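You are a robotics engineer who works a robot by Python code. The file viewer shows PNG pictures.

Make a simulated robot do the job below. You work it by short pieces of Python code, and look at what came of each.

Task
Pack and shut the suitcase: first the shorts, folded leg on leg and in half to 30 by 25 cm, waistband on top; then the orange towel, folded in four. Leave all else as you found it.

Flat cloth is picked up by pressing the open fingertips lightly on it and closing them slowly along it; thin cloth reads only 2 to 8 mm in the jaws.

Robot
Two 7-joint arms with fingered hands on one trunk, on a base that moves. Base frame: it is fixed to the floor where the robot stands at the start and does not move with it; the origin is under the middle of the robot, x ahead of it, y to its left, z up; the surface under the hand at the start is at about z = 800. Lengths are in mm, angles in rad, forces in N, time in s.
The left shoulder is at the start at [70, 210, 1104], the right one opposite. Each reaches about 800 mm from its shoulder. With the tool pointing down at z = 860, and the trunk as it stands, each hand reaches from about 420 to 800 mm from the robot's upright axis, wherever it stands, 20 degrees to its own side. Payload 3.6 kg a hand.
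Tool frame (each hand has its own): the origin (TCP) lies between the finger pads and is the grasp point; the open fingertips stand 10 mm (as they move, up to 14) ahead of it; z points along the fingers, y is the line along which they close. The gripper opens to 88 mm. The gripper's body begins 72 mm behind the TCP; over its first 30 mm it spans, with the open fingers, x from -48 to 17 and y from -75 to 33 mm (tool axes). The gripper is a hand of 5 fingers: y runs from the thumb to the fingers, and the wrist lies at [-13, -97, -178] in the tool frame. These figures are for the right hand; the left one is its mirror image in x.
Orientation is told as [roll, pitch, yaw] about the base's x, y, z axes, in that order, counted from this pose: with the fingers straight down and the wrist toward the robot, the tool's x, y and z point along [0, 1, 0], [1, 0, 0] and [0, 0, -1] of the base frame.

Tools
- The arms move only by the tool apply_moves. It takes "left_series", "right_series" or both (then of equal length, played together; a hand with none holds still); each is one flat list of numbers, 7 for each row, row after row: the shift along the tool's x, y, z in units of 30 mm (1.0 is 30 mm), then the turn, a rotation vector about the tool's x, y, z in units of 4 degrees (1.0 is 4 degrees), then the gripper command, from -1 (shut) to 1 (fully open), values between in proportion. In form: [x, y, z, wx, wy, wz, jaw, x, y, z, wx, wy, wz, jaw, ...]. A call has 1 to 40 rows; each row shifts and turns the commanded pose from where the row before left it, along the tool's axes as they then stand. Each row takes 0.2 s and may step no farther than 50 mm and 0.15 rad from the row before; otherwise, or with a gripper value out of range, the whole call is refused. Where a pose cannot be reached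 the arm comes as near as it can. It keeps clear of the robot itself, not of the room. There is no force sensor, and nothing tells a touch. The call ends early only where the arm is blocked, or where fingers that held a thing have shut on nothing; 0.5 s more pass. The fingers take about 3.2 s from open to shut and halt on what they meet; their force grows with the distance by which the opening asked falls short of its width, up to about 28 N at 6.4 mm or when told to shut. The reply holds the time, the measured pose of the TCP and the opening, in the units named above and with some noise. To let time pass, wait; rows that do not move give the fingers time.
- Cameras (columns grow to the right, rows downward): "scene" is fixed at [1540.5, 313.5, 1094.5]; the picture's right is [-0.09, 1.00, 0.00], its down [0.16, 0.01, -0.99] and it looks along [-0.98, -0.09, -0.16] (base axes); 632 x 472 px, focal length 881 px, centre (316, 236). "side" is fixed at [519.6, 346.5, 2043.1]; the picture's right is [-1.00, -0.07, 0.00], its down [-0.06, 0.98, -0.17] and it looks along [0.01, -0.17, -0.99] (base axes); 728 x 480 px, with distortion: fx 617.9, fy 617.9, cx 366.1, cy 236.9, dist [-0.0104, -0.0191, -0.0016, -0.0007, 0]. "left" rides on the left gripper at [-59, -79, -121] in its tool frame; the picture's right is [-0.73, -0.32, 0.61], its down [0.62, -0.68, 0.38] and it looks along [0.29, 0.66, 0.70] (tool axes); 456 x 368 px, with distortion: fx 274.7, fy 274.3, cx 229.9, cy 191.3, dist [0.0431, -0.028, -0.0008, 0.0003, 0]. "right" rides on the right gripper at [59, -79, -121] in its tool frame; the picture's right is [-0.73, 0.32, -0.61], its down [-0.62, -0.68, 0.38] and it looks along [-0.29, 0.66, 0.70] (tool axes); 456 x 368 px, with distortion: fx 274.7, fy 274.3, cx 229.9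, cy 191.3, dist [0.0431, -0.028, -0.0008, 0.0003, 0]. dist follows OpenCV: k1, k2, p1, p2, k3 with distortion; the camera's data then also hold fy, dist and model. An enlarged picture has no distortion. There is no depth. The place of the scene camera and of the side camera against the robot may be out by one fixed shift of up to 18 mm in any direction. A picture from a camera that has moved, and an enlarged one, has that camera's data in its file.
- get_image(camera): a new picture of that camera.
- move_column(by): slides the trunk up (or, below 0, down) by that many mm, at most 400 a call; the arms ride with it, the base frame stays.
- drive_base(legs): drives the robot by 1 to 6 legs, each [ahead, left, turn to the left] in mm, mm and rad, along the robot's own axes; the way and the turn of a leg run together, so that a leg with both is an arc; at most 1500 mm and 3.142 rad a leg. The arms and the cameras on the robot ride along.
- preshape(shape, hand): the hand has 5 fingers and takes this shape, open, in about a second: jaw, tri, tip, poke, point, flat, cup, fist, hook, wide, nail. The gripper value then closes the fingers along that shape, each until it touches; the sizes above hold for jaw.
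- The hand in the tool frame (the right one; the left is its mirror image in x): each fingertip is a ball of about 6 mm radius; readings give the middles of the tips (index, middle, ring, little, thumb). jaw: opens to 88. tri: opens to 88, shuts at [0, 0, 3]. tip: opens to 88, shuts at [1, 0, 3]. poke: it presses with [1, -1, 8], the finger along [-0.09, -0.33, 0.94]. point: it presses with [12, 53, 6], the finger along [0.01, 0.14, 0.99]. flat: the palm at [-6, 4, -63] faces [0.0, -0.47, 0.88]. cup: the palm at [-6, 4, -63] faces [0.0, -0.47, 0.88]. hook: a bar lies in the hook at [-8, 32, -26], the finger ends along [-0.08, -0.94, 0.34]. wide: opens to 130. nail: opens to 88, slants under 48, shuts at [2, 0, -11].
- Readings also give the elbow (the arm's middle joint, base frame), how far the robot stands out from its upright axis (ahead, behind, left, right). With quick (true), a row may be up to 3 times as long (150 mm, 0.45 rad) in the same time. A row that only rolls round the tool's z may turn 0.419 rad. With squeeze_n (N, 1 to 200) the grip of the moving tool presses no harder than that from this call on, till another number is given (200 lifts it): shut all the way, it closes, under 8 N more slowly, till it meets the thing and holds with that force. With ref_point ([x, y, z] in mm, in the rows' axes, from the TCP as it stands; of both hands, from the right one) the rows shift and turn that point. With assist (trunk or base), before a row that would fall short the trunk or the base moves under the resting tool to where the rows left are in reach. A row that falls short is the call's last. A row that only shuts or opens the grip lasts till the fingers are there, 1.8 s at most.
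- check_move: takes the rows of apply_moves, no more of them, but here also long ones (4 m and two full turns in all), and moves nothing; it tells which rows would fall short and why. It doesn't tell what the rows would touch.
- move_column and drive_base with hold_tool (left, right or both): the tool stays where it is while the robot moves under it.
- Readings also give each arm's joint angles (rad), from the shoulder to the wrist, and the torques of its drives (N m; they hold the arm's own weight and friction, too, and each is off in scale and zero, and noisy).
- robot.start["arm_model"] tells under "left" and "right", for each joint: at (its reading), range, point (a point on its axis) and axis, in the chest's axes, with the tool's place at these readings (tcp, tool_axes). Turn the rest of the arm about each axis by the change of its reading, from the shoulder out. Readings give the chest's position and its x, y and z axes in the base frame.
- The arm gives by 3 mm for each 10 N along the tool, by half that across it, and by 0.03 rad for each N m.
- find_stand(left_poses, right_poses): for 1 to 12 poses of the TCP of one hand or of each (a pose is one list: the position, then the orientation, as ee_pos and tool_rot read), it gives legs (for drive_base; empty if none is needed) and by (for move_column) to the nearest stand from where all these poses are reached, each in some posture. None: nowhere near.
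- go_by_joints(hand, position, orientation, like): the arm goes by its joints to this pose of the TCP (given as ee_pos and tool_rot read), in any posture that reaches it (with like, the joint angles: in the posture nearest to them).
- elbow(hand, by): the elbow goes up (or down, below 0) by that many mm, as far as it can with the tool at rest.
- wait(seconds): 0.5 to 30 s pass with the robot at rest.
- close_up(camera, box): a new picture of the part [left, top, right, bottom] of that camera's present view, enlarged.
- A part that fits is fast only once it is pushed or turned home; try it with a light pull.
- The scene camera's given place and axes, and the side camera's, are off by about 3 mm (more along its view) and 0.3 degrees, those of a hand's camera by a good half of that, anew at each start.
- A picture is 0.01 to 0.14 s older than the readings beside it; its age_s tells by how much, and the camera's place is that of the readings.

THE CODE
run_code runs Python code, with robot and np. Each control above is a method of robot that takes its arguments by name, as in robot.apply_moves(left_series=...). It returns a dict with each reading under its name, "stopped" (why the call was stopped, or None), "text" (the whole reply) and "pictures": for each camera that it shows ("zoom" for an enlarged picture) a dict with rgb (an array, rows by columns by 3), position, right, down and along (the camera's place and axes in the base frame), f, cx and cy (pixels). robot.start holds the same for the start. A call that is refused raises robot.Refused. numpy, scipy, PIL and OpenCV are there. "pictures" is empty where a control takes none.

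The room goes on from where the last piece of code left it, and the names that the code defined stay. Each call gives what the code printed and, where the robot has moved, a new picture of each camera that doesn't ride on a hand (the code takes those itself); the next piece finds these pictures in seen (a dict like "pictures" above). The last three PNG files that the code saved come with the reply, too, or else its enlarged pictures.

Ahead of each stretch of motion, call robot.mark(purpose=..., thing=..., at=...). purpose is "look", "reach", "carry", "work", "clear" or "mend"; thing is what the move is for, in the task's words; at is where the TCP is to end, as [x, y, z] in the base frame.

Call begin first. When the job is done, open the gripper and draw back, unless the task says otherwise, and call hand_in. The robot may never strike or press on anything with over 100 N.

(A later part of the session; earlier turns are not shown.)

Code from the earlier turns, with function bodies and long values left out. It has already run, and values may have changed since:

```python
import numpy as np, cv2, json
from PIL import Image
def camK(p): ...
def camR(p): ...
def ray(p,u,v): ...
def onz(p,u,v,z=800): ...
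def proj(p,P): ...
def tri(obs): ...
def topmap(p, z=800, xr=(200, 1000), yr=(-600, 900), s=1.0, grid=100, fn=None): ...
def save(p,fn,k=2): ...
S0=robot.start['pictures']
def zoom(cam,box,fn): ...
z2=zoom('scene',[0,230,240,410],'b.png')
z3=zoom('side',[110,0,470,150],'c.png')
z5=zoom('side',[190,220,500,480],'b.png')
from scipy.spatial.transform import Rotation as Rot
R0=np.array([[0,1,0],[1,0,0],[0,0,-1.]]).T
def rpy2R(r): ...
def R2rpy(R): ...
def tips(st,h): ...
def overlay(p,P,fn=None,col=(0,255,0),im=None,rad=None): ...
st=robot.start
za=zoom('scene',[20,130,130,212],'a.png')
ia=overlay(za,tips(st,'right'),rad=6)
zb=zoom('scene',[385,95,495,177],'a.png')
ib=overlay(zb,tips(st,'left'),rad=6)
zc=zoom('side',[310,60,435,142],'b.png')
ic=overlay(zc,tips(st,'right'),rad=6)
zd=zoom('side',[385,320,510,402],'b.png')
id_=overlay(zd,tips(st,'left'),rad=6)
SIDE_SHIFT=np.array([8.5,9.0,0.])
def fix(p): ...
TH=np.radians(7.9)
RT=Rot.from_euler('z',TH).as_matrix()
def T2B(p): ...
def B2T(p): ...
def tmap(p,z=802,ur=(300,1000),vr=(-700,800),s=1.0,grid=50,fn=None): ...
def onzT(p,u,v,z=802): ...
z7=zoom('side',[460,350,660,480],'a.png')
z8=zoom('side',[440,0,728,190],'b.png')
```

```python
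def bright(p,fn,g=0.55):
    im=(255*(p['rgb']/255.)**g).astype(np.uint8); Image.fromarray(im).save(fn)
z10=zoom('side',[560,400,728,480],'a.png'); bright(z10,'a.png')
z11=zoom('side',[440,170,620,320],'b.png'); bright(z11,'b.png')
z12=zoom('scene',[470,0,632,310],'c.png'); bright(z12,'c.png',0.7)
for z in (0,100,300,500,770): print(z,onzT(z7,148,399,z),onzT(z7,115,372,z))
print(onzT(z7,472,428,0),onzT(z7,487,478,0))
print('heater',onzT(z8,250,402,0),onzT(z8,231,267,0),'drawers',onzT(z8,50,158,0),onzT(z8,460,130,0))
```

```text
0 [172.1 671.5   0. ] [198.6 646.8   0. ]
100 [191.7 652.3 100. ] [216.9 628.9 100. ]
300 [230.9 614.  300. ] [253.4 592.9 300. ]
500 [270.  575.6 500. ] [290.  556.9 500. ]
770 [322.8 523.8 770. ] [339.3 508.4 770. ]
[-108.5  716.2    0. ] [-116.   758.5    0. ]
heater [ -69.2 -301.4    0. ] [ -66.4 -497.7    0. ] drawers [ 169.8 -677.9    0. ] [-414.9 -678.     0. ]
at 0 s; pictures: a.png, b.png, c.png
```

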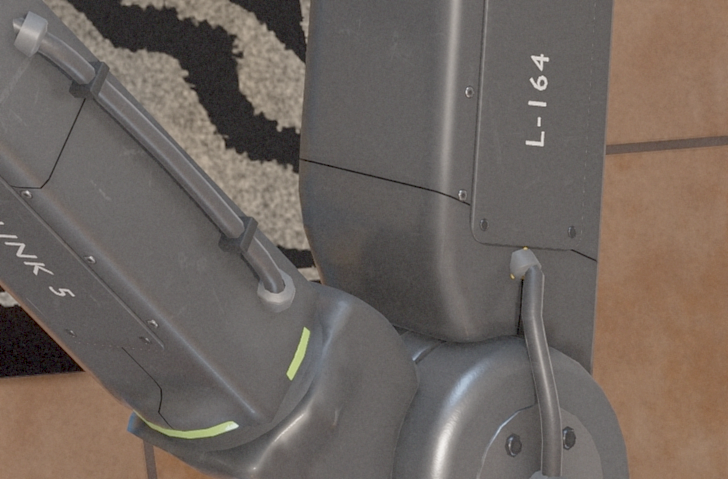

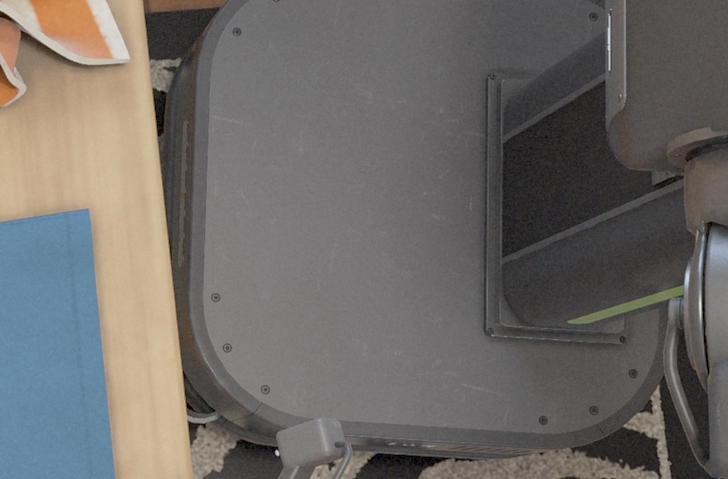

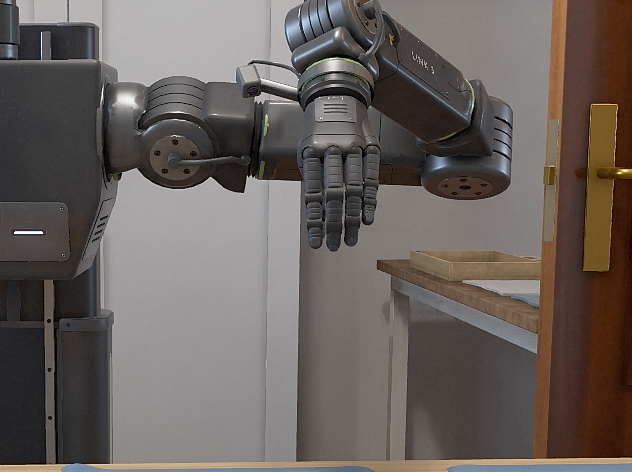

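```python
from scipy.optimize import least_squares
AM=robot.start['arm_model']
def rodr(a,t):
    K=np.array([[0,-a[2],a[1]],[a[2],0,-a[0]],[-a[1],a[0],0]]); return np.eye(3)+np.sin(t)*K+(1-np.cos(t))*K@K
ARM={}
for h in ('left','right'):
    m=AM[h]; ax=np.array(m['axis']); ax/=np.linalg.norm(ax,axis=1)[:,None]
    U,_,Vt=np.linalg.svd(np.array(m['tool_axes']).T)
    ARM[h]=dict(at=np.array(m['at']),rng=np.array(m['range']),pt=np.array(m['point']),ax=ax,tcp=np.array(m['tcp']),R=U@Vt)
def fk(h,q,jac=False):
    m=ARM[h]; R=np.eye(3); t=np.zeros(3); pts=[];axs=[]
    for i in range(7):
        pts.append(R@m['pt'][i]+t); axs.append(R@m['ax'][i])
        Ri=rodr(m['ax'][i],q[i]-m['at'][i]); t=R@(m['pt'][i]-Ri@m['pt'][i])+t; R=R@Ri
    p=R@m['tcp']+t; pts=np.array(pts); axs=np.array(axs)
    if jac: return p,R@m['R'],pts,np.vstack([np.cross(axs,p-pts).T,axs.T*200])
    return p,R@m['R'],pts
def ik(h,p,R,q0,it=60,marg=0.03):
    m=ARM[h]; q=np.array(q0,float); lo=m['rng'][:,0]+marg; hi=m['rng'][:,1]-marg; mid=(lo+hi)/2
    for k in range(it):
        pp,RR,pts,J=fk(h,q,True)
        e=np.r_[p-pp,200*cv2.Rodrigues(R@RR.T)[0].ravel()]
        if np.linalg.norm(e)<0.5: break
        n=np.linalg.norm(e)
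        if n>120: e*=120/n
        free=np.ones(7,bool)
        for _ in range(3):
            Jf=J*free; dq=Jf.T@np.linalg.solve(Jf@Jf.T+100*np.eye(6),e)
            bad=((q<=lo+1e-6)&(dq<0))|((q>=hi-1e-6)&(dq>0))
            if not bad.any(): break
            free&=~bad
        q=np.clip(q+dq,lo,hi)
    pp,RR,pts=fk(h,q); e=np.r_[p-pp,200*cv2.Rodrigues(R@RR.T)[0].ravel()]
    return q,np.linalg.norm(e),pts
def Rz(a): return Rot.from_euler('z',a).as_matrix()
def ori(yaw,pitch=0,roll=0):
    # degrees, table frame; pitch>0: fingers tip forward (away from the wrist); roll about the closing line
    return Rz(np.radians(yaw))@Rot.from_euler('y',-np.radians(pitch)).as_matrix()@Rot.from_euler('x',np.radians(roll)).as_matrix()@R0
def toChest(stand,p,R):
    u,v,hd,dz=stand; Q=Rz(np.radians(hd))
    return Q.T@(np.array(p,float)-[u,v,1109.5+dz])-[4,0,0]+[0,0,0], Q.T@R
def segd(a,b,c,d):
    s=np.linspace(0,1,9)[:,None]; A=a+(b-a)*s; B=c+(d-c)*s
    return np.sqrt(((A[:,None]-B[None])**2).sum(-1).min())
def caps(h,q):
    p,R,pts=fk(h,q); sx=1 if h=='right' else -1
    cam=p+R@np.array([59*sx,-79,-121]); palm=p+R@np.array([-13*sx,-15,-75])
    return [(pts[1],pts[3],55),(pts[3],pts[5],48),(pts[5],pts[6],48),(pts[6],palm,42),(palm,p,40),(cam,cam,22)]
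def boxd(P,lo,hi): return np.linalg.norm(np.maximum(np.maximum(lo-P,P-hi),0),axis=-1)
def selfclear(h,q):
    d=1e9
    for a,b,r in caps(h,q)[1:]:
        P=a+(b-a)*np.linspace(0,1,9)[:,None]
        d=min(d,boxd(P,np.array([-120,-140,-160]),np.array([140,140,60])).min()-r)
    return d
def armclear(ql,qr):
    return min(segd(a,b,c,d)-r-s for a,b,r in caps('left',ql) for c,d,s in caps('right',qr))
rng=np.random.default_rng(0)
def iks(h,stand,p,R,n=12):
    pc,Rc=toChest(stand,p,R); out=[]
    for k in range(n):
        q0=ARM[h]['at'] if k==0 else rng.uniform(ARM[h]['rng'][:,0],ARM[h]['rng'][:,1])
        q,e,pts=ik(h,pc,Rc,q0)
        if e<1.5: out.append((q,pts[3],selfclear(h,q)))
    return out
for h in ('left','right'):
    p,R,pts=fk(h,st[h+'_joint angles']); print(h,p+st['chest position'],st[h+'_ee_pos'],np.linalg.norm(pts[3]-pts[1]),np.linalg.norm(pts[5]-pts[3]),R.T@(pts[5]-p),R.T@(pts[6]-p))
import time;t0=time.time()
for o in iks('left',(0,0,0,0),[500,200,805],ori(0)): print(np.round(o[0],2),np.round(o[1]),round(o[2]))
print(time.time()-t0)
z13=zoom('side',[570,0,728,260],'a.png')
for z in (950,1000,1100,1160): print(z,np.round(onz(fix(z8),416,300,z)),np.round(onz(fix(z8),430,243,z)),np.round(onz(fix(z8),530,88,z)))
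```

```text
left [ 404.30901186  354.25497916 1016.97028682] [406.4, 354.9, 1019.9] 308.15199209129366 292.63543552513966 [  12.58199794  -96.88671462 -177.85386611] [  12.61389689  -63.7885477  -133.90116052]
right [552.73070376 -45.70215081 983.94276772] [554.3, -44.3, 987.1] 308.10271095392727 292.7619000715341 [ -12.61242333  -96.8278581  -177.75078906] [ -12.61444035  -63.72042327 -133.90460617]
[-1.12  2.44  0.55  2.08  0.62 -0.77  1.89] [298. 395.  79.] 214
[-1.06  2.54  0.44  2.08  0.58 -0.71  2.03] [306. 373.  99.] 213
[ 0.59  0.86 -0.8   2.08 -2.62  1.38 -2.23] [ 206.  427. -174.] 193
[ 0.75  0.93 -1.    2.08 -2.58  1.32 -2.11] [ 217.  441. -142.] 200
[ 0.59  0.86 -0.8   2.08 -2.62  1.38 -2.23] [ 205.  427. -174.] 193
[-1.11  2.46  0.52  2.08  0.61 -0.76  1.92] [300. 390.  84.] 214
0.08297395706176758
950 [109. -86. 950.] [  99. -132.  950.] [  22. -262.  950.]
1000 [ 128.  -66. 1000.] [ 118. -110. 1000.] [  45. -234. 1000.]
1100 [ 167.  -26. 1100.] [ 157.  -65. 1100.] [  91. -178. 1100.]
1160 [ 190.   -2. 1160.] [ 181.  -38. 1160.] [ 119. -144. 1160.]
at 0 s; pictures: a.png
```

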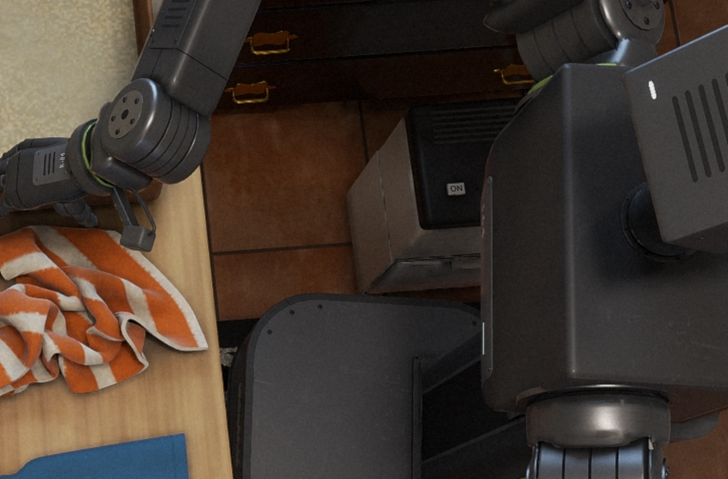

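```python
def margin(h,q):
    r=ARM[h]['rng']; return np.minimum(q-r[:,0],r[:,1]-q)
def best(stand,pl,Rl,pr,Rr,n=8):
    Ls=iks('left',stand,pl,Rl,n); Rs=iks('right',stand,pr,Rr,n)
    if not Ls or not Rs: return 'X L%d R%d'%(len(Ls),len(Rs))
    b=max(((min(armclear(l[0],r[0]),l[2],r[2]),l,r) for l in Ls for r in Rs),key=lambda x:x[0])
    return 'clear %d  L%s el%s R%s el%s'%(b[0],np.round(b[1][0],1),np.round(b[1][1]),np.round(b[2][0],1),np.round(b[2][1]))
print(np.round(ori(90,0,20),2), np.round(ori(90,0,20)@[-13,-97,-178]),np.round(ori(0,20,0)@[-13,-97,-178]))
for hd in (15,25,35):
  for dz in (0,-60):
    for u,v in ((80,370),(110,330),(140,280)):
        print('start',hd,dz,u,v,best((u,v,hd,dz),[425,675,812],ori(-90),[835,560,812],ori(80,0,-20)))
    for u,v in ((80,200),(80,120),(110,120)):
        print('end  ',hd,dz,u,v,best((u,v,hd,dz),[425,100,825],ori(-90),[835,215,825],ori(80,10,-20)))
```

```text
[[-0.94  0.   -0.34]
 [ 0.    1.    0.  ]
 [ 0.34  0.   -0.94]] [ 73. -97. 163.] [-152.  -13.  134.]
start 15 0 80 370 X L5 R0
start 15 0 110 330 X L5 R0
start 15 0 140 280 X L5 R0
end   15 0 80 200 clear 100  L[ 1.   0.  -1.3  1.8  1.1 -1.2 -0.2] el[ 323.  189. -176.] R[ 1.6  0.3 -2.5  0.7 -2.8 -0.6 -1.9] el[ 365. -291.  -13.]
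end   15 0 80 120 clear 93  L[ 0.9  0.3 -1.3  1.9  1.2 -1.3 -0.3] el[ 318.  263. -176.] R[ 1.3  0.2 -1.5  0.4 -1.   0.7  1.8] el[ 368. -231.  -73.]
end   15 0 110 120 X L0 R6
start 15 -60 80 370 X L4 R0
start 15 -60 110 330 X L4 R0
start 15 -60 140 280 X L4 R0
end   15 -60 80 200 clear 92  L[ 1.4  0.1 -1.6  1.8  1.5 -0.9 -0.1] el[373. 195. -46.] R[ 1.8  0.4 -2.5  0.8  0.1  0.6  1.5] el[ 359. -306.   28.]
end   15 -60 80 120 clear 109  L[ 1.9  0.2 -2.1  2.  -1.1  0.4  2.8] el[358. 239.  93.] R[ 1.6  0.2 -2.2  0.6 -0.3  0.6  1.8] el[ 373. -253.   -8.]
end   15 -60 110 120 clear 97  L[ 1.   0.2 -1.2  2.1 -1.9  1.4  3. ] el[ 327.  258. -164.] R[ 1.8  0.2 -2.5  0.9  0.2  0.4  1.5] el[ 367. -265.   46.]
start 25 0 80 370 X L4 R0
start 25 0 110 330 clear 183  L[-1.1  2.5  0.5  1.7  2.8 -0.8 -1.9] el[305. 384.  82.] R[ 1.3 -0.  -1.3  0.2  1.6 -0.7 -1. ] el[ 368. -180.  -68.]
start 25 0 140 280 X L7 R0
end   25 0 80 200 X L0 R7
end   25 0 80 120 clear 118  L[ 0.9  0.1 -1.3  1.8 -1.9  1.3  2.7] el[ 315.  197. -189.] R[ 1.7  0.4 -2.5  0.9 -2.8 -0.4 -1.8] el[ 352. -328.    8.]
end   25 0 110 120 clear 91  L[ 1.8 -0.  -2.1  1.9 -1.3  0.4  2.8] el[368. 174.  51.] R[ 1.8  0.5 -2.5  1.1 -2.8 -0.2 -1.9] el[ 342. -347.   28.]
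start 25 -60 80 370 clear 195  L[-1.1  2.5  0.8  1.8  2.6 -0.9 -1.6] el[303. 385.  85.] R[ 1.5 -0.   2.5  0.1  1.1  0.8  1.9] el[ 372. -214.  -50.]
start 25 -60 110 330 clear 201  L[-1.1  2.3  0.8  1.8  2.6 -1.  -1.6] el[275. 423.  74.] R[ 1.5  0.1 -1.7  0.5  1.9 -0.7 -0.8] el[ 374. -226.  -29.]
start 25 -60 140 280 clear 189  L[-1.   2.2  0.6  1.8  2.6 -1.  -1.8] el[249. 441.  84.] R[ 1.5  0.  -1.6  0.4  1.7 -0.7 -0.7] el[ 373. -186.  -36.]
end   25 -60 80 200 clear 84  L[ 2.2 -0.4 -2.1  1.7 -0.1  0.3  2. ] el[306.  75. 136.] R[ 1.6  0.9 -1.8  1.1  2.2 -0.6 -1.1] el[ 291. -423.  -15.]
end   25 -60 80 120 clear 118  L[ 1.3  0.1 -1.4  1.8  1.5 -1.1 -0.3] el[363. 207. -94.] R[ 1.8  0.6 -2.3  1.   2.8 -0.4 -1.3] el[ 338. -354.   30.]
end   25 -60 110 120 clear 90  L[ 1.1  0.1 -1.3  2.   1.4 -1.3 -0.3] el[ 345.  208. -140.] R[ 1.4  0.7 -1.5  1.2 -1.5  0.6  2.5] el[ 309. -399.  -48.]
start 35 0 80 370 clear 169  L[ 1.6  0.5 -1.9  1.5  2.3 -1.1 -1.5] el[347. 338. -18.] R[ 1.1 -0.1  0.8  0.8 -0.2 -1.2 -1.4] el[ 349. -203. -132.]
start 35 0 110 330 clear 236  L[ 1.2  0.7 -1.4  1.6 -1.2  1.4  1.7] el[308. 377. -99.] R[ 1.5  0.5 -1.8  0.9  1.7 -0.6 -0.5] el[ 347. -335.  -46.]
start 35 0 140 280 clear 223  L[ 1.4  0.8 -1.7  1.5 -1.   1.3  1.5] el[300. 408. -44.] R[ 1.6  0.4 -2.1  0.9  1.8 -0.5 -0.4] el[ 364. -293.  -23.]
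end   35 0 80 200 clear 66  L[ 1.5 -0.4 -1.8  1.5 -1.3  0.7  2.7] el[342.  71. -36.] R[ 1.1  1.1 -1.2  1.2 -1.3  0.6  2.1] el[ 213. -474.  -77.]
end   35 0 80 120 clear 102  L[ 2.  -0.4 -2.2  1.6 -0.1  0.4  1.8] el[329.  76.  88.] R[ 1.6  0.9 -2.   1.2  2.3 -0.3 -1.1] el[ 276. -438.  -22.]
end   35 0 110 120 clear 77  L[ 1.4 -0.1 -1.8  1.8  1.6 -0.8 -0.4] el[367. 158. -59.] R[ 1.6  1.  -2.1  1.3 -1.2  0.3  2.4] el[ 261. -451.  -12.]
start 35 -60 80 370 clear 232  L[ 1.7  0.6 -1.9  1.6 -0.8  1.1  1.7] el[343. 346.  13.] R[ 1.2  0.5 -0.9  0.9  1.1 -1.  -0.7] el[ 331. -346.  -93.]
start 35 -60 110 330 clear 233  L[ 1.4  0.7 -1.5  1.6 -1.1  1.4  1.8] el[316. 386. -52.] R[ 1.3  0.5 -1.1  1.   1.2 -0.9 -0.5] el[ 337. -341.  -81.]
start 35 -60 140 280 clear 190  L[-1.1  2.5  0.7  1.6  2.7 -1.1 -1.9] el[312. 372.  88.] R[ 1.1  0.2 -0.5  0.9  0.6 -1.2 -0.6] el[ 344. -264. -131.]
end   35 -60 80 200 clear 66  L[ 1.7 -0.4 -1.8  1.5 -1.1  0.7  2.7] el[342.  71.  24.] R[-1.1  2.1  0.6  1.3  2.8 -0.4 -1.5] el[ 233. -466.   47.]
end   35 -60 80 120 clear 102  L[ 1.3 -0.1 -1.5  1.7  1.6 -1.1 -0.5] el[359. 147. -84.] R[-1.1  2.5  0.2  1.2 -2.3 -0.4 -2.1] el[ 305. -382.   92.]
end   35 -60 110 120 clear 77  L[ 1.9 -0.2 -1.9  1.8 -0.9  0.5  2.5] el[354. 134.  81.] R[-1.1  2.3  0.6  1.4  2.6 -0.2 -1.1] el[ 266. -437.   63.]
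at 0 s; pictures: none, as the robot has not moved
```

```python
ST=robot.start
def upd(r):
    global ST
    if 'left_ee_pos' in r: ST=r
    return r
def standT():
    x,y,h=ST['robot x, y, heading']; p=B2T([x,y,0]); return np.array([p[0],p[1],np.degrees(h-TH),ST['chest position'][2]-1109.5])
def poseT(h): return B2T(ST[h+'_ee_pos']), RT.T@rpy2R(ST[h+'_tool_rot'])
def show():
    print('t',ST['t'],'stand',np.round(standT(),1),'stopped',ST['stopped'])
    for h in ('left','right'):
        p,R=poseT(h); print(h,np.round(p,1),'rpy',np.round(np.degrees(R2rpy(R)),1),'open',ST[h+'_opening'],'q',np.round(ST[h+'_joint angles'],2),'el',np.round(B2T(ST[h+'_elbow'])))
def leg_to(u,v,hd,frm=None):
    s=standT() if frm is None else frm
    d=(Rz(np.radians(s[2])).T@np.array([u-s[0],v-s[1],0]))[:2]; th=np.radians(hd-s[2])
    if abs(th)>1e-4:
        V=np.array([[np.sin(th),-(1-np.cos(th))],[1-np.cos(th),np.sin(th)]])/th; d=np.linalg.solve(V,d)
    return [float(d[0]),float(d[1]),float(th)]
def mark(purpose,thing,atT): robot.mark(purpose=purpose,thing=thing,at=[float(x) for x in np.round(T2B(atT),1)])
def img(c): return fix(robot.get_image(camera=c)['pictures'][c])
mark('reach','shorts',[425,680,810])
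lg=leg_to(0,120,35); print(lg)
r=upd(robot.drive_base(legs=[lg])); print(r['text']); show()
L1=img('left'); R1=img('right'); bright(dict(rgb=np.array(Image.fromarray(L1['rgb']).resize((912,736),Image.LANCZOS))),'l.png',0.8); save(R1,'r.png')
```

```text
[31.62778000052281, 117.43250681095236, 0.7487462491055673]
t: 2.3
left_ee_pos: [37.1, 654.2, 1019.6]
left_tool_rot: [-0.005, 0.002, 0.759]
left_opening: 87.8
left_shape: jaw
left_fingertips: [[-4.6, 49.0, 1.9], [9.0, 50.1, 3.2], [22.8, 49.9, -0.2], [36.0, 47.2, -15.7], [-0.4, -50.1, 1.0]]
left_joint angles: [-0.565, 1.47, 0.96, 2.302, 1.375, -1.405, 0.658]
left_joint torques: [4.08, 9.16, 4.44, -0.67, -0.04, 0.13, 0.04]
left_elbow: [-312.0, 547.0, 1088.0]
right_ee_pos: [418.9, 466.4, 986.7]
right_tool_rot: [-0.002, 0.002, 0.759]
right_opening: 87.8
right_shape: jaw
right_fingertips: [[4.7, 48.3, 1.5], [-8.2, 49.6, 2.7], [-23.1, 50.0, 0.4], [-36.4, 47.8, -16.6], [0.2, -50.0, 1.0]]
right_joint angles: [2.035, 0.443, -1.962, 1.801, -1.861, 1.161, -1.691]
right_joint torques: [17.71, -0.54, 4.7, -1.59, -0.59, 0.18, -0.06]
right_elbow: [447.0, 116.0, 1223.0]
trunk travel left (down, up): [-639.0, 301.0]
robot x, y, heading: [-16.0, 116.2, 0.763]
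stands out: [620.0, 270.0, 590.0, 380.0]
chest position: [-13.3, 120.5, 1109.5]
chest axes: [[0.7254, 0.6884, -0.0027], [-0.6884, 0.7254, -0.0023], [0.0004, 0.0035, 1.0]]
t 2.3 stand [1.000e-01 1.173e+02 3.580e+01 0.000e+00] stopped None
left [ 126.7  642.9 1019.6] rpy [-0.3  0.1 35.6] open 87.8 q [-0.56  1.47  0.96  2.3   1.38 -1.4   0.66] el [-234.  585. 1088.]
right [479.  404.4 986.7] rpy [-0.1  0.1 35.6] open 87.8 q [ 2.04  0.44 -1.96  1.8  -1.86  1.16 -1.69] el [ 459.   53. 1223.]
at 2 s; pictures: scene, side, l.png, r.png
```

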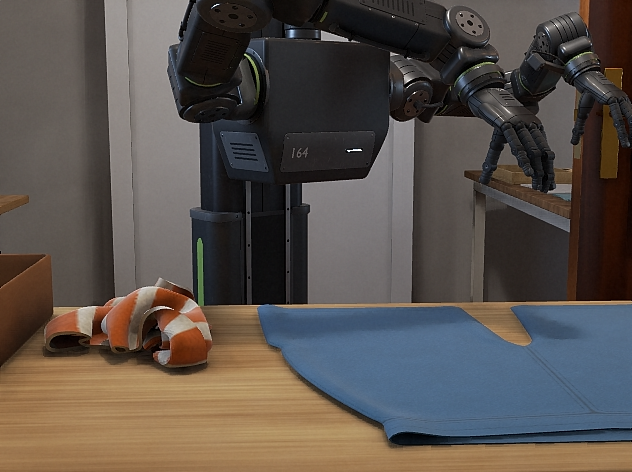

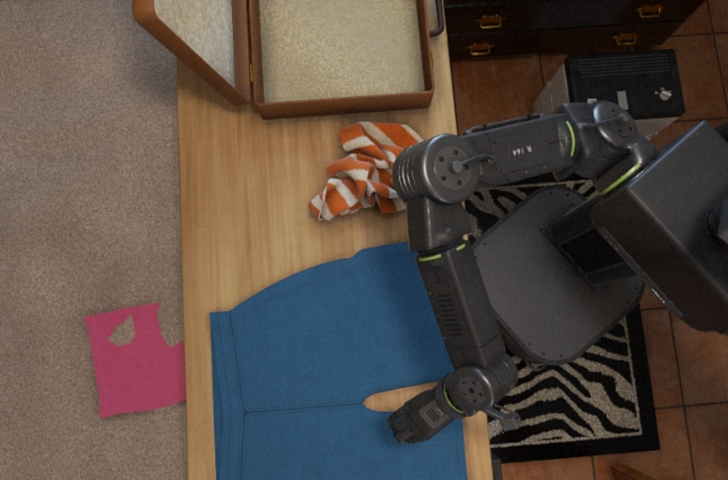

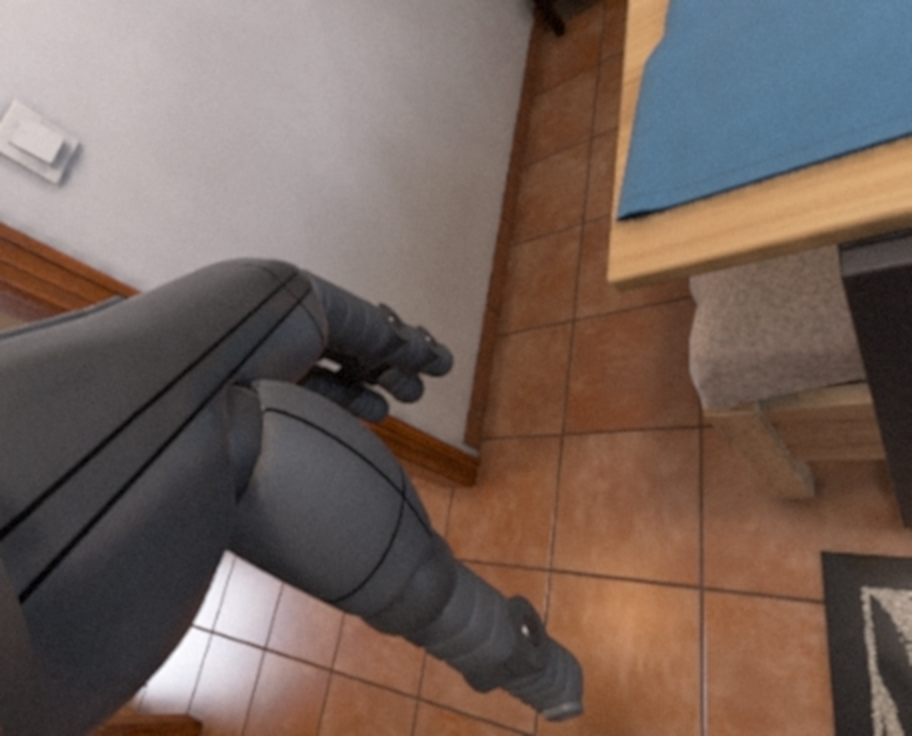

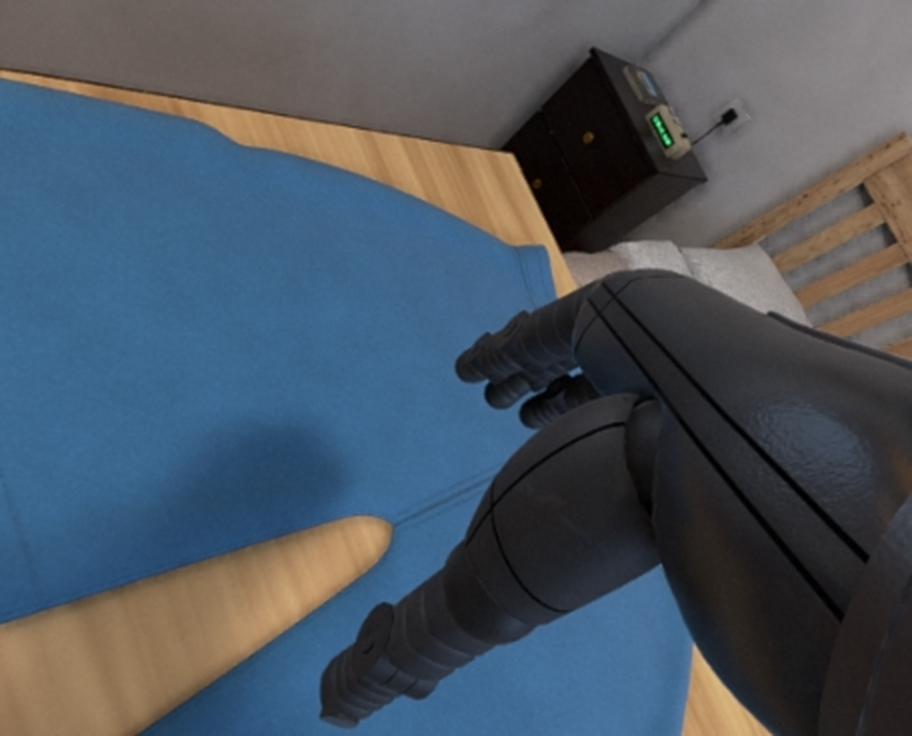

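```python
np.set_printoptions(suppress=True,linewidth=160)
S1=fix(seen['side'])
print('panel foot',onzT(L1,905/2,525/2,0),'panel top',[onzT(L1,840/2,248/2,z) for z in (770,740)],[onzT(L1,841/2,276/2,z) for z in (770,740)])
print('bed foot',onzT(L1,814/2,497/2,0),onzT(L1,783/2,497/2,0),'rail',[onzT(L1,880/2,458/2,z) for z in (100,200)],'mattress',[onzT(L1,705/2,405/2,z) for z in (300,400)])
print('table corner',onzT(L1,608/2,278/2,800),'hem corner',onzT(L1,618/2,219/2,803),'hem',onzT(L1,910/2,133/2,803),'side',onzT(L1,640/2,80/2,803),onzT(L1,662/2,38/2,803))
print('door side cam',onzT(S1,612,466,0),onzT(S1,615,478,0),onzT(S1,650,479,0),'door left cam',onzT(L1,203/2,727/2,0),'door post',onzT(L1,475/2,484/2,0))
for a,b in ((545,246),(515,246),(240,145),(200,123),(100,96),(392,527),(513,153)): print((a,b),onzT(R1,a/2,b/2,804),onzT(R1,a/2,b/2,815))
za=fix(zoom('left',[330,90,456,290],'a.png')); bright(za,'a.png',0.6)
zb=fix(zoom('right',[200,60,320,170],'b.png'))
zc=fix(zoom('side',[560,400,728,480],'c.png')); bright(zc,'c.png',0.7)
```

```text
panel foot [330.6 566.3   0. ] panel top [array([352.4, 569.4, 770. ]), array([373., 571., 740.])] [array([331. , 570.4, 770. ]), array([349.8, 572.1, 740. ])]
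bed foot [373.5 686.4   0. ] [372.5 733.8   0. ] rail [array([412. , 584.2, 100. ]), array([381.8, 580.9, 200. ])] mattress [array([441.7, 782.7, 300. ]), array([400.8, 755. , 400. ])]
table corner [350.9 715.5 800. ] hem corner [403.6 709.4 803. ] hem [400.3 527.8 803. ] side [551.6 698.4 803. ] [592.  680.4 803. ]
door side cam [-178.8  718.1    0. ] [-183.5  755.1    0. ] [-294.6  767.3    0. ] door left cam [-374.9 2353.2    0. ] door post [ 392.5 1438.5    0. ]
(545, 246) [892.1 589.5 804. ] [873.6 582.8 815. ]
(515, 246) [840.1 590.6 804. ] [823.4 583.9 815. ]
(240, 145) [581.9 676.8 804. ] [574.6 667.  815. ]
(200, 123) [559.1 691.1 804. ] [552.7 680.8 815. ]
(100, 96) [502.7 701.  804. ] [498.3 690.3 815. ]
(392, 527) [578.5 390.9 804. ] [571.4 391.4 815. ]
(513, 153) [916.9 710.7 804. ] [897.5 699.7 815. ]
at 2 s; pictures: a.png, b.png, c.png
```

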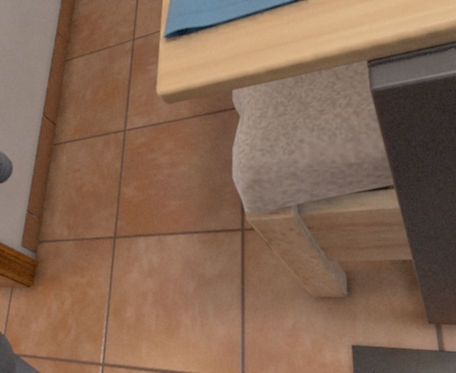

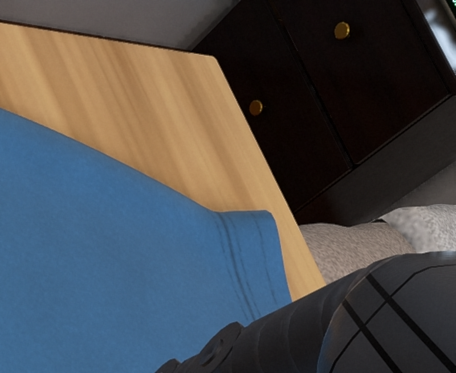

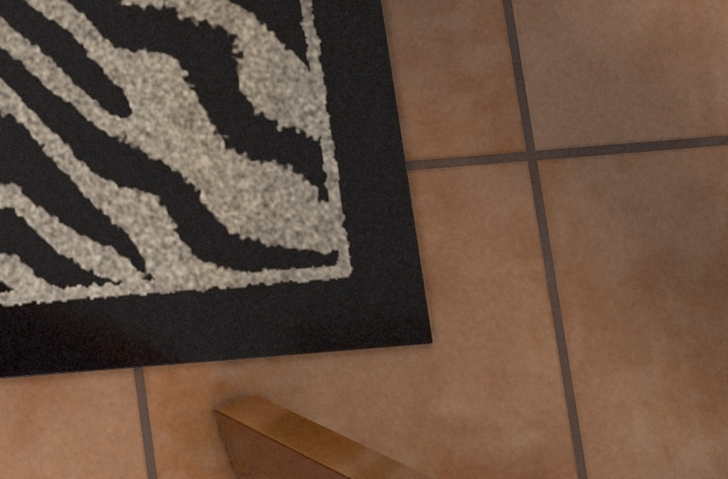

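```python
za=fix(zoom('side',[440,170,680,380],'a.png')); za['rgb']=(255*(za['rgb']/255.)**0.55).astype(np.uint8)
def rmap(p,stand,z,fn=None,xr=(-400,400),yr=(-400,400)):
    p=fix(p); q=dict(p); Q=Rz(np.radians(stand[2]))
    q['position']=(B2T(p['position'])-[stand[0],stand[1],0])@Q
    for k in ('right','down','along'): q[k]=B2T(p[k])@Q
    return topmap(q,z=z,xr=xr,yr=yr,s=0.9,grid=50,fn=fn)
zz=fix(z11); zz['rgb']=(255*(zz['rgb']/255.)**0.55).astype(np.uint8)
s0=[*B2T([-3.3,.8,0])[:2],-7.9]
Image.fromarray(np.hstack([rmap(za,standT(),240),rmap(zz,s0,240)])).save('a.png')
Image.fromarray(np.hstack([rmap(za,standT(),60),rmap(zz,s0,60)])).save('b.png')
```

```text
at 2 s; pictures: a.png, b.png
```

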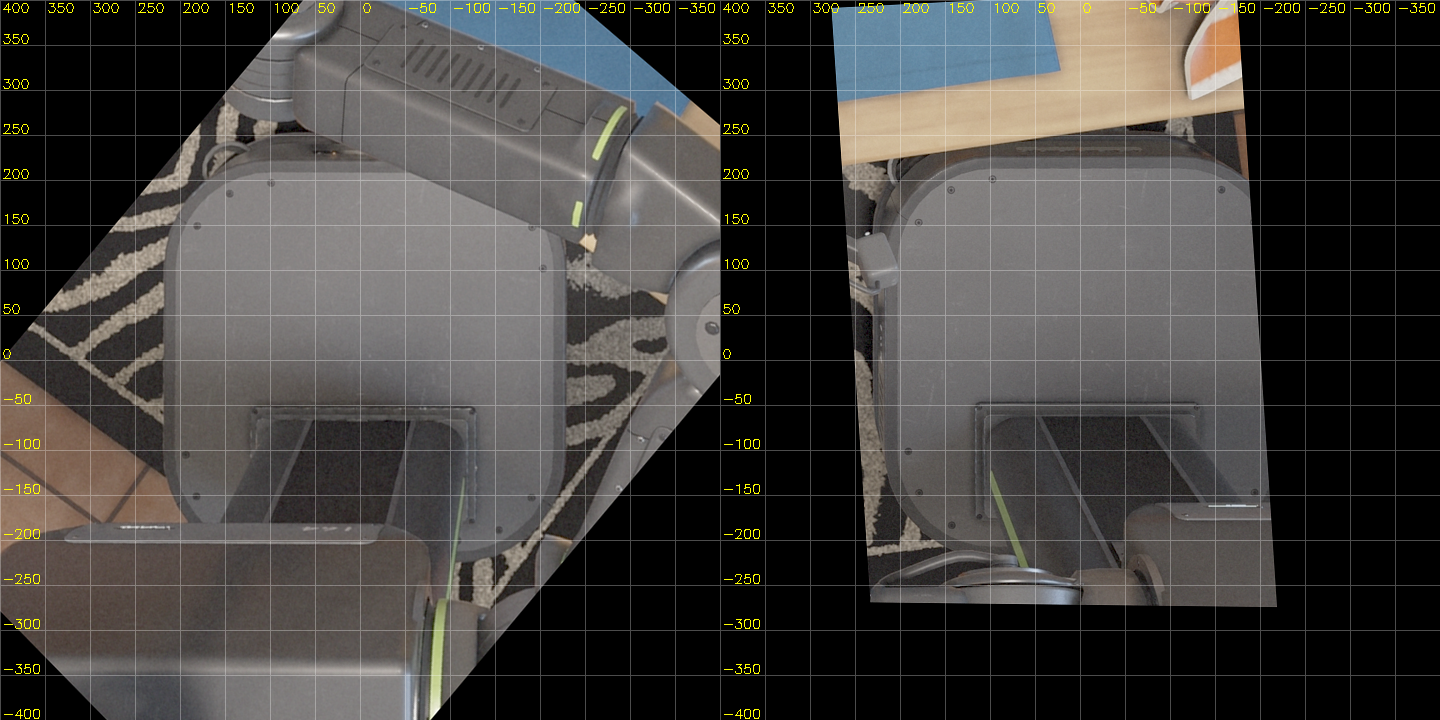

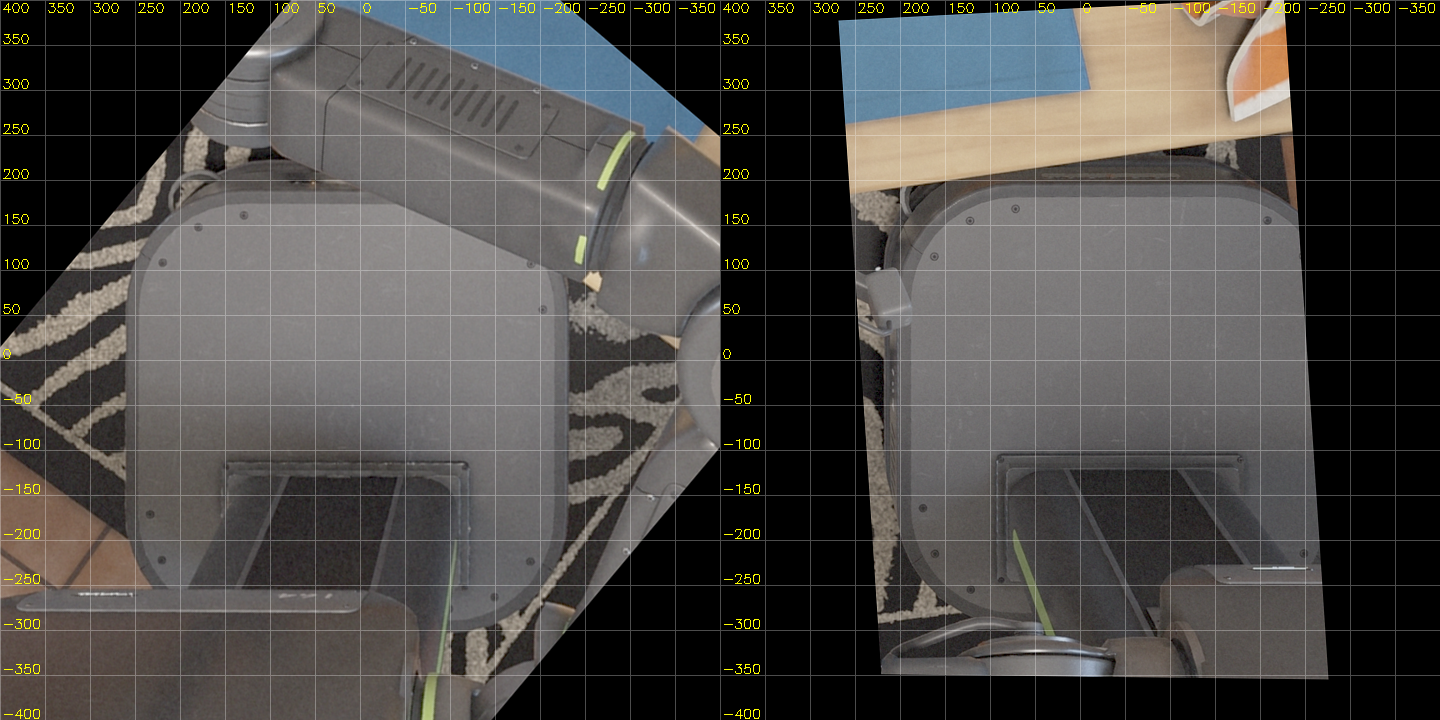

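```python
from scipy.spatial.transform import Slerp
from scipy.interpolate import PchipInterpolator
CMD={}; JAW={'left':1.0,'right':1.0}
def sync(hs=('left','right')):
    for h in hs: CMD[h]=poseT(h)
def jaw(mm): return float(np.clip(mm/44.-1,-1,1))
def rows_from(h,poses,start=None):
    p0,R0_=CMD[h] if start is None else start; out=[]
    for p,R,j in poses:
        d=R0_.T@(np.array(p)-p0); w=Rot.from_matrix(R0_.T@R).as_rotvec()
        out+= [*(d/30.),*(w/np.radians(4)),j]; p0,R0_=np.array(p,float),R
    return [float(x) for x in out]
def path(h,wps,n,ease=True,ts=None,start=None,j0=None):
    # wps: list of (p,R,jaw); smooth curve through them in n rows
    p0,R0_=CMD[h] if start is None else start
    P=np.array([p0]+[w[0] for w in wps],float); Rs=[R0_]+[w[1] for w in wps]; J=[JAW[h] if j0 is None else j0]+[w[2] for w in wps]
    if ts is None:
        d=[max(np.linalg.norm(P[i+1]-P[i]),300*Rot.from_matrix(Rs[i].T@Rs[i+1]).magnitude(),1e-3) for i in range(len(wps))]
        ts=np.r_[0,np.cumsum(d)]; ts=ts/ts[-1]
    else: ts=np.r_[0,ts]
    s=np.arange(1,n+1)/n
    if ease: s=0.45*s+0.55*(3*s**2-2*s**3)
    s=np.clip(s,0,1); ts[-1]=1
    Pi=PchipInterpolator(ts,P)(s); Ri=Slerp(ts,Rot.from_matrix(Rs))(s).as_matrix(); Ji=np.interp(s,ts,J)
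    return [(Pi[i],Ri[i],float(Ji[i])) for i in range(n)]
def stepmax(h,poses):
    r=np.array(rows_from(h,poses)).reshape(-1,7); return np.linalg.norm(r[:,:3],axis=1).max()*30, np.linalg.norm(r[:,3:6],axis=1).max()*np.radians(4)
def kw(L,R):
    k={}
    if L: k['left_series']=rows_from('left',L)
    if R: k['right_series']=rows_from('right',R)
    return k
def check(L=None,R=None):
    for h,x in (('left',L),('right',R)):
        if x: print(h,len(x),'max step',np.round(stepmax(h,x),3))
    r=robot.check_move(**kw(L,R)); print(r['text']); return r
def run(L=None,R=None,quiet=False,**k):
    r=upd(robot.apply_moves(**kw(L,R),**k))
    for h,x in (('left',L),('right',R)):
        if x:
            CMD[h]=(np.array(x[-1][0],float),x[-1][1]); JAW[h]=x[-1][2]
            p,Rm=poseT(h)
            if not quiet: print(h,'off',np.round(p-CMD[h][0],1),np.round(np.degrees(Rot.from_matrix(Rm@CMD[h][1].T).as_rotvec()),1))
    if r['stopped']: print('STOPPED',r['stopped']); print(r['text'][:600])
    if not quiet: show()
    return r
def shift_stand(p,R,s_from,s_to):
    Q=Rz(np.radians(s_to[2]-s_from[2])); return Q@(np.array(p,float)-[s_from[0],s_from[1],0])+[s_to[0],s_to[1],0], Q@R
sync()
SA=(70,350,35,-40)
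for u,v,hd in ((70,350,35),(70,330,38),(70,320,42)):
  for dz in (0,-60):
    print(u,v,hd,dz,best((u,v,hd,dz),[425,682,808],ori(-90),[840,562,808],ori(85,0,-15),14))
    print('   end',best((u,120,hd,dz),[425,90,825],ori(-90),[840,205,825],ori(85,10,-15),14))
pl,Rl=shift_stand([425,682,920],ori(-90),SA,standT()); pr,Rr=shift_stand([830,555,920],ori(85,0,-15),SA,standT())
Lp=path('left',[(pl,Rl,jaw(60))],20); Rp=path('right',[(pr,Rr,jaw(60))],20)
check(Lp,Rp)
```

```text
70 350 35 0 X L4 R0
   end clear 104  L[ 1.6 -0.2 -1.9  1.6 -1.1  0.6  2.5] el[361. 114.   3.] R[ 1.6  0.8 -2.1  0.9  2.8 -0.6 -1.6] el[ 298. -416.  -22.]
70 350 35 -60 X L3 R0
   end clear 104  L[ 1.9 -0.2 -2.   1.6  2.4 -0.6 -0.8] el[348. 110.  76.] R[ 1.6  0.9 -2.   1.  -0.7  0.7  1.8] el[ 284. -431.   -4.]
70 330 38 0 X L4 R0
   end clear 97  L[ 0.9 -0.2 -1.3  1.5  1.3 -1.3 -0.6] el[ 306.  110. -174.] R[ 1.3  1.  -1.6  0.9  2.3 -0.7 -1.3] el[ 263. -445.  -57.]
70 330 38 -60 X L3 R0
   end clear 97  L[ 1.8 -0.3 -1.9  1.6 -0.9  0.7  2.4] el[354. 104.  41.] R[-1.1  2.5  0.1  1.  -2.4 -0.7 -2. ] el[ 305. -389.   77.]
70 320 42 0 X L6 R0
   end clear 88  L[ 1.6 -0.4 -2.   1.5  2.2 -0.6 -0.8] el[344.  72.   5.] R[ 1.5  1.1 -1.9  1.  -0.6  0.6  1.7] el[ 237. -467.  -32.]
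70 320 42 -60 clear 222  L[ 1.6  0.4 -1.7  1.2  2.3 -1.4 -1.6] el[364. 291. -15.] R[ 1.3  0.5 -0.8  0.5  1.3 -1.  -1. ] el[ 348. -326.  -63.]
   end clear 88  L[ 1.9 -0.4 -1.9  1.5 -0.7  0.6  2.2] el[334.  72.  69.] R[-1.   2.4  0.   1.1 -2.4 -0.6 -2.1] el[ 282. -413.   85.]
left 20 max step [19.66   0.139]
right 20 max step [18.749  0.058]
left hand would fall short: row 19, 20 (row 19: joint 1, 2 at its end (1 is at the shoulder); short by 12.0 mm and 0.07 rad; another posture of the arm reaches the last pose; with assist the robot looks for a place from which the rows are in reach)
right hand would fall short: row 13, 14, 15, 16, 17, 18, 19, 20 (row 13: joint 7 at its end (1 is at the shoulder); short by 12.0 mm and 0.035 rad; another posture of the arm reaches the last pose; with assist the robot looks for a place from which the rows are in reach)
left fingertips at the last pose, as now bent (base frame): [[287.0, 447.0, 917.0], [301.0, 448.0, 916.0], [315.0, 450.0, 919.0], [327.0, 454.0, 935.0], [277.0, 546.0, 919.0]]
right fingertips at the last pose, as now bent (base frame): [[696.0, 481.0, 917.0], [710.0, 483.0, 919.0], [723.0, 484.0, 926.0], [731.0, 482.0, 945.0], [707.0, 382.0, 919.0]]
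at 2 s; pictures: scene, side
```

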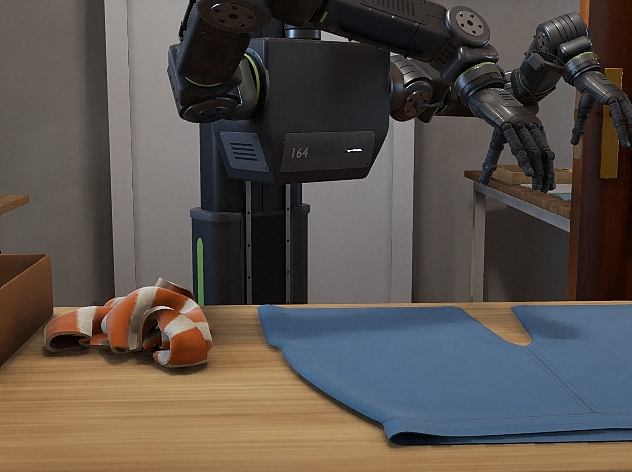

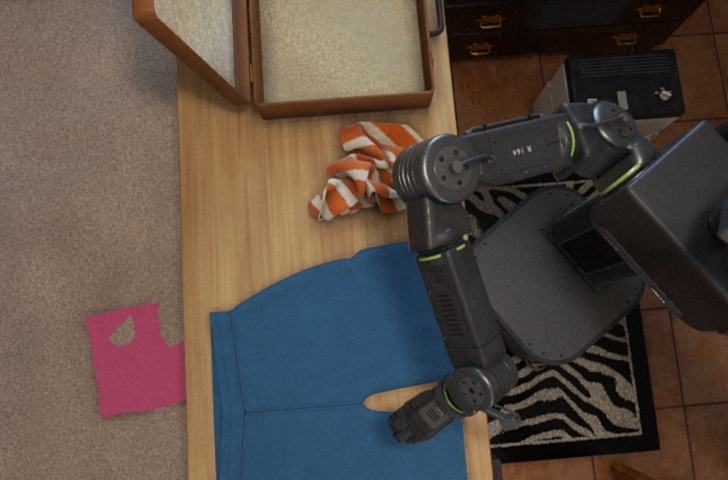

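```python
def sweep(h,stand,p,R,q0,n=40):
    # self-motion manifold through the solution near q0
    pc,Rc=toChest(stand,p,R); q,e,pts=ik(h,pc,Rc,q0,it=150,marg=0.0)
    if e>1.5: return []
    out=[q]
    for sg in (1,-1):
        qq=q.copy(); prev=None
        for k in range(n):
            J=fk(h,qq,True)[3]; nv=np.linalg.svd(J)[2][-1]
            if prev is None: nv=nv*sg
            elif nv@prev<0: nv=-nv
            prev=nv; q2,e,_=ik(h,pc,Rc,qq+0.12*nv,marg=0.0)
            if e>1.5 or np.linalg.norm(q2-qq)<0.03: break
            qq=q2; out.append(qq)
    return out
def bestq(h,stand,p,R,q0,w=0.05):
    s=sweep(h,stand,p,R,q0)
    if not s: return None
    return max(s,key=lambda q:min(margin(h,q).min(),0.45)+0.002*min(selfclear(h,q),40)-w*np.linalg.norm(q-q0))
def trace(keys,ql,qr):
    for name,stand,L,R in keys:
        s=name+' '
        if L is not None:
            q=bestq('left',stand,*L,ql)
            if q is None: s+='L X '
            else: ql=q; s+='L%s m%.2f c%d '%(np.round(q,1),margin('left',q).min(),selfclear('left',q))
        if R is not None:
            q=bestq('right',stand,*R,qr)
            if q is None: s+='R X '
            else: qr=q; s+='R%s m%.2f c%d '%(np.round(q,1),margin('right',q).min(),selfclear('right',q))
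        if L is not None and R is not None: s+='arms %d'%armclear(ql,qr)
        print(s)
    return ql,qr
for hd,v1 in ((38,380),(42,365)):
    SA=(65,v1,hd,0); SB=(65,130,hd,0); dv=v1-130
    keys=[('pre',SA,([425,690,900],ori(-85)),([830,570,900],ori(88,0,-20))),
      ('grasp',SA,([425,701,808],ori(-85)),([838,585,808],ori(88,0,-20))),
      ('up',SA,([425,640,910],ori(-85)),([838,545,860],ori(88,0,-20))),
      ('top',SA,([425,393+dv/2,990],ori(-85)),([838,393+dv/2,880],ori(88,0,-20))),
      ('top2',SB,([425,393-dv/2,990],ori(-85)),([838,393-dv/2,880],ori(88,0,-20))),
      ('down',SB,([425,150,900],ori(-85)),([838,240,850],ori(88,0,-20))),
      ('end',SB,([425,100,820],ori(-85)),([838,220,820],ori(88,10,-20))),
      ('end-',SB,([425,90,820],ori(-85,-15)),([838,210,820],ori(88,25,-20)))]
    trace(keys,np.array([1.6,0.6,-1.8,1.6,2.2,-1.1,-1.5]),np.array([1.5,0.5,-1.8,0.9,1.7,-0.6,-0.5]))
```

```text
pre L[ 1.8  0.4 -2.   1.5  2.5 -1.1 -1.4] m0.32 c225 R[ 1.5  0.7 -1.7  0.8  1.9 -0.8 -1. ] m0.61 c255 arms 298
grasp L[ 1.6  0.4 -2.   1.4  2.4 -1.  -1.6] m0.41 c226 R[ 1.4  0.5 -1.6  0.5  2.  -0.7 -1.2] m0.43 c230 arms 302
up L[ 1.8  0.4 -1.9  1.6  2.4 -1.  -1.3] m0.39 c220 R[ 1.5  0.7 -1.6  0.8  1.9 -0.8 -1.1] m0.66 c258 arms 292
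top L[ 1.9  0.2 -1.8  1.7  2.4 -1.  -0.9] m0.45 c184 R[ 1.5  0.8 -1.7  0.9  1.9 -0.8 -1. ] m0.64 c268 arms 191
top2 L[ 1.9  0.2 -1.8  1.7  2.4 -1.  -0.9] m0.45 c184 R[ 1.5  0.8 -1.7  0.9  1.9 -0.8 -1. ] m0.64 c268 arms 191
down L[ 1.5 -0.1 -1.6  1.7  1.8 -0.9 -0.5] m0.34 c123 R[ 1.4  0.9 -1.6  1.   2.  -0.7 -1.1] m0.68 c274 arms 115
end L[ 1.2 -0.2 -1.6  1.5  1.5 -1.  -0.5] m0.21 c93 R[ 1.2  1.  -1.5  1.   2.2 -0.6 -1.4] m0.68 c279 arms 123
end- L[ 1.3 -0.4 -1.6  1.4  1.4 -1.2 -0.4] m0.03 c77 R[ 0.9  1.  -1.   0.9  2.4 -0.7 -1.7] m0.47 c275 arms 76
pre L[ 1.8  0.3 -2.1  1.4  2.6 -1.1 -1.6] m0.27 c213 R[ 1.6  0.8 -1.7  0.9  1.9 -0.8 -0.9] m0.64 c265 arms 298
grasp L[ 1.6  0.3 -2.   1.2  2.5 -1.1 -1.6] m0.33 c216 R[ 1.4  0.6 -1.6  0.6  2.  -0.7 -1.1] m0.56 c243 arms 302
up L[ 1.8  0.3 -2.   1.5  2.5 -1.1 -1.4] m0.34 c210 R[ 1.5  0.8 -1.7  0.9  1.9 -0.7 -1. ] m0.69 c268 arms 292
top L[ 1.9  0.1 -1.8  1.6  2.4 -1.  -1. ] m0.41 c180 R[ 1.5  0.9 -1.7  1.   1.9 -0.8 -1. ] m0.66 c279 arms 191
top2 L[ 1.9  0.1 -1.8  1.6  2.4 -1.  -1. ] m0.41 c180 R[ 1.5  0.9 -1.7  1.   1.9 -0.8 -1. ] m0.66 c279 arms 191
down L[ 1.6 -0.2 -1.7  1.6  1.9 -0.9 -0.6] m0.25 c115 R[ 1.4  1.  -1.7  1.1  1.9 -0.7 -1.1] m0.71 c287 arms 112
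end L[ 1.3 -0.3 -1.7  1.5  1.6 -1.  -0.6] m0.12 c85 R[ 1.2  1.1 -1.5  1.1  2.2 -0.6 -1.4] m0.63 c292 arms 121
end- L X R[ 0.8  1.1 -0.9  1.   2.4 -0.7 -1.7] m0.49 c286 arms 116
at 2 s; pictures: none, as the robot has not moved
```

```python
SA=(65,380,38,0)
def jpath_info(h,q1,stand=None):
    stand=standT() if stand is None else stand
    q0=np.array(ST[h+'_joint angles']); Q=Rz(np.radians(stand[2])); o=np.array([stand[0],stand[1],1109.5+stand[3]])
    for s in np.linspace(0,1,6):
        p,R,pts=fk(h,q0+(q1-q0)*s); print('  ',np.round(Q@p+o),'el',np.round(Q@pts[3]+o),'wr',np.round(Q@pts[5]+o))
def goj(h,p,R,like):
    r=upd(robot.go_by_joints(hand=h,position=[float(x) for x in T2B(p)],orientation=[float(x) for x in R2rpy(RT@R)],like=[float(x) for x in like])); sync([h]); 
    if r['stopped']: print('STOPPED',r['stopped'])
    return r
pl,Rl=shift_stand([425,690,915],ori(-85),SA,standT()); pr,Rr=shift_stand([830,570,915],ori(88,0,-20),SA,standT())
qr=bestq('right',standT(),pr,Rr,np.array([1.5,0.7,-1.7,0.8,1.9,-0.8,-1.])); ql=bestq('left',standT(),pl,Rl,np.array([1.8,0.4,-2.,1.5,2.5,-1.1,-1.4]))
jpath_info('right',qr); jpath_info('left',ql)
```

```text
[473. 401. 984.] el [ 455.   52. 1223.] wr [ 402.  333. 1161.]
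   [ 408.  463. 1017.] el [ 466.   44. 1199.] wr [ 467.  335. 1163.]
   [ 495.  518. 1130.] el [ 475.   35. 1174.] wr [ 535.  321. 1156.]
   [ 695.  470. 1149.] el [ 481.   24. 1150.] wr [ 601.  290. 1141.]
   [ 812.  350. 1030.] el [ 485.   11. 1126.] wr [ 662.  244. 1117.]
   [768. 276. 915.] el [ 487.   -3. 1104.] wr [ 713.  183. 1086.]
   [ 121.  637. 1017.] el [-239.  582. 1089.] wr [  34.  591. 1195.]
   [138. 613. 955.] el [-224.  578. 1019.] wr [  38.  647. 1128.]
   [214. 542. 927.] el [-152.  591.  970.] wr [ 117.  654. 1066.]
   [292. 447. 931.] el [-48. 607. 979.] wr [ 236.  603. 1048.]
   [337. 379. 925.] el [  48.  607. 1051.] wr [ 330.  531. 1061.]
   [368. 411. 915.] el [ 101.  577. 1165.] wr [ 376.  508. 1093.]
at 2 s; pictures: none, as the robot has not moved
```

```python
mark('reach','shorts',[838,585,808])
goj('right',pr,Rr,qr)
mark('reach','shorts',[425,701,808])
goj('left',pl,Rl,ql); show()
r=upd(robot.drive_base(legs=[leg_to(*SA[:3])])); sync(); show()
L2=img('left'); R2=img('right'); save(L2,'l.png'); save(R2,'r.png')
```

```text
t 11.1 stand [  0.1 117.3  35.8   0.4] stopped None
left [372.8 413.4 915.9] rpy [  0.    0.1 -87.4] open 87.8 q [ 1.75  0.47 -1.88  1.51  2.39 -1.15 -1.36] el [ 101.  587. 1146.]
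right [773.  277.5 914.9] rpy [-20.1   0.   85.9] open 87.8 q [ 1.54  0.69 -1.58  0.87  1.81 -0.83 -0.92] el [ 490.   -6. 1095.]
t 13.7 stand [ 67.5 382.7  37.8   0.4] stopped None
left [422.8 693.8 915.3] rpy [  0.    0.1 -85. ] open 87.8 q [ 1.75  0.47 -1.88  1.52  2.39 -1.14 -1.36] el [ 144.  856. 1146.]
right [829.  574.4 915.1] rpy [-20.1   0.   88.2] open 87.8 q [ 1.54  0.7  -1.58  0.87  1.81 -0.83 -0.91] el [ 558.  280. 1095.]
at 14 s; pictures: scene, side, l.png, r.png
```

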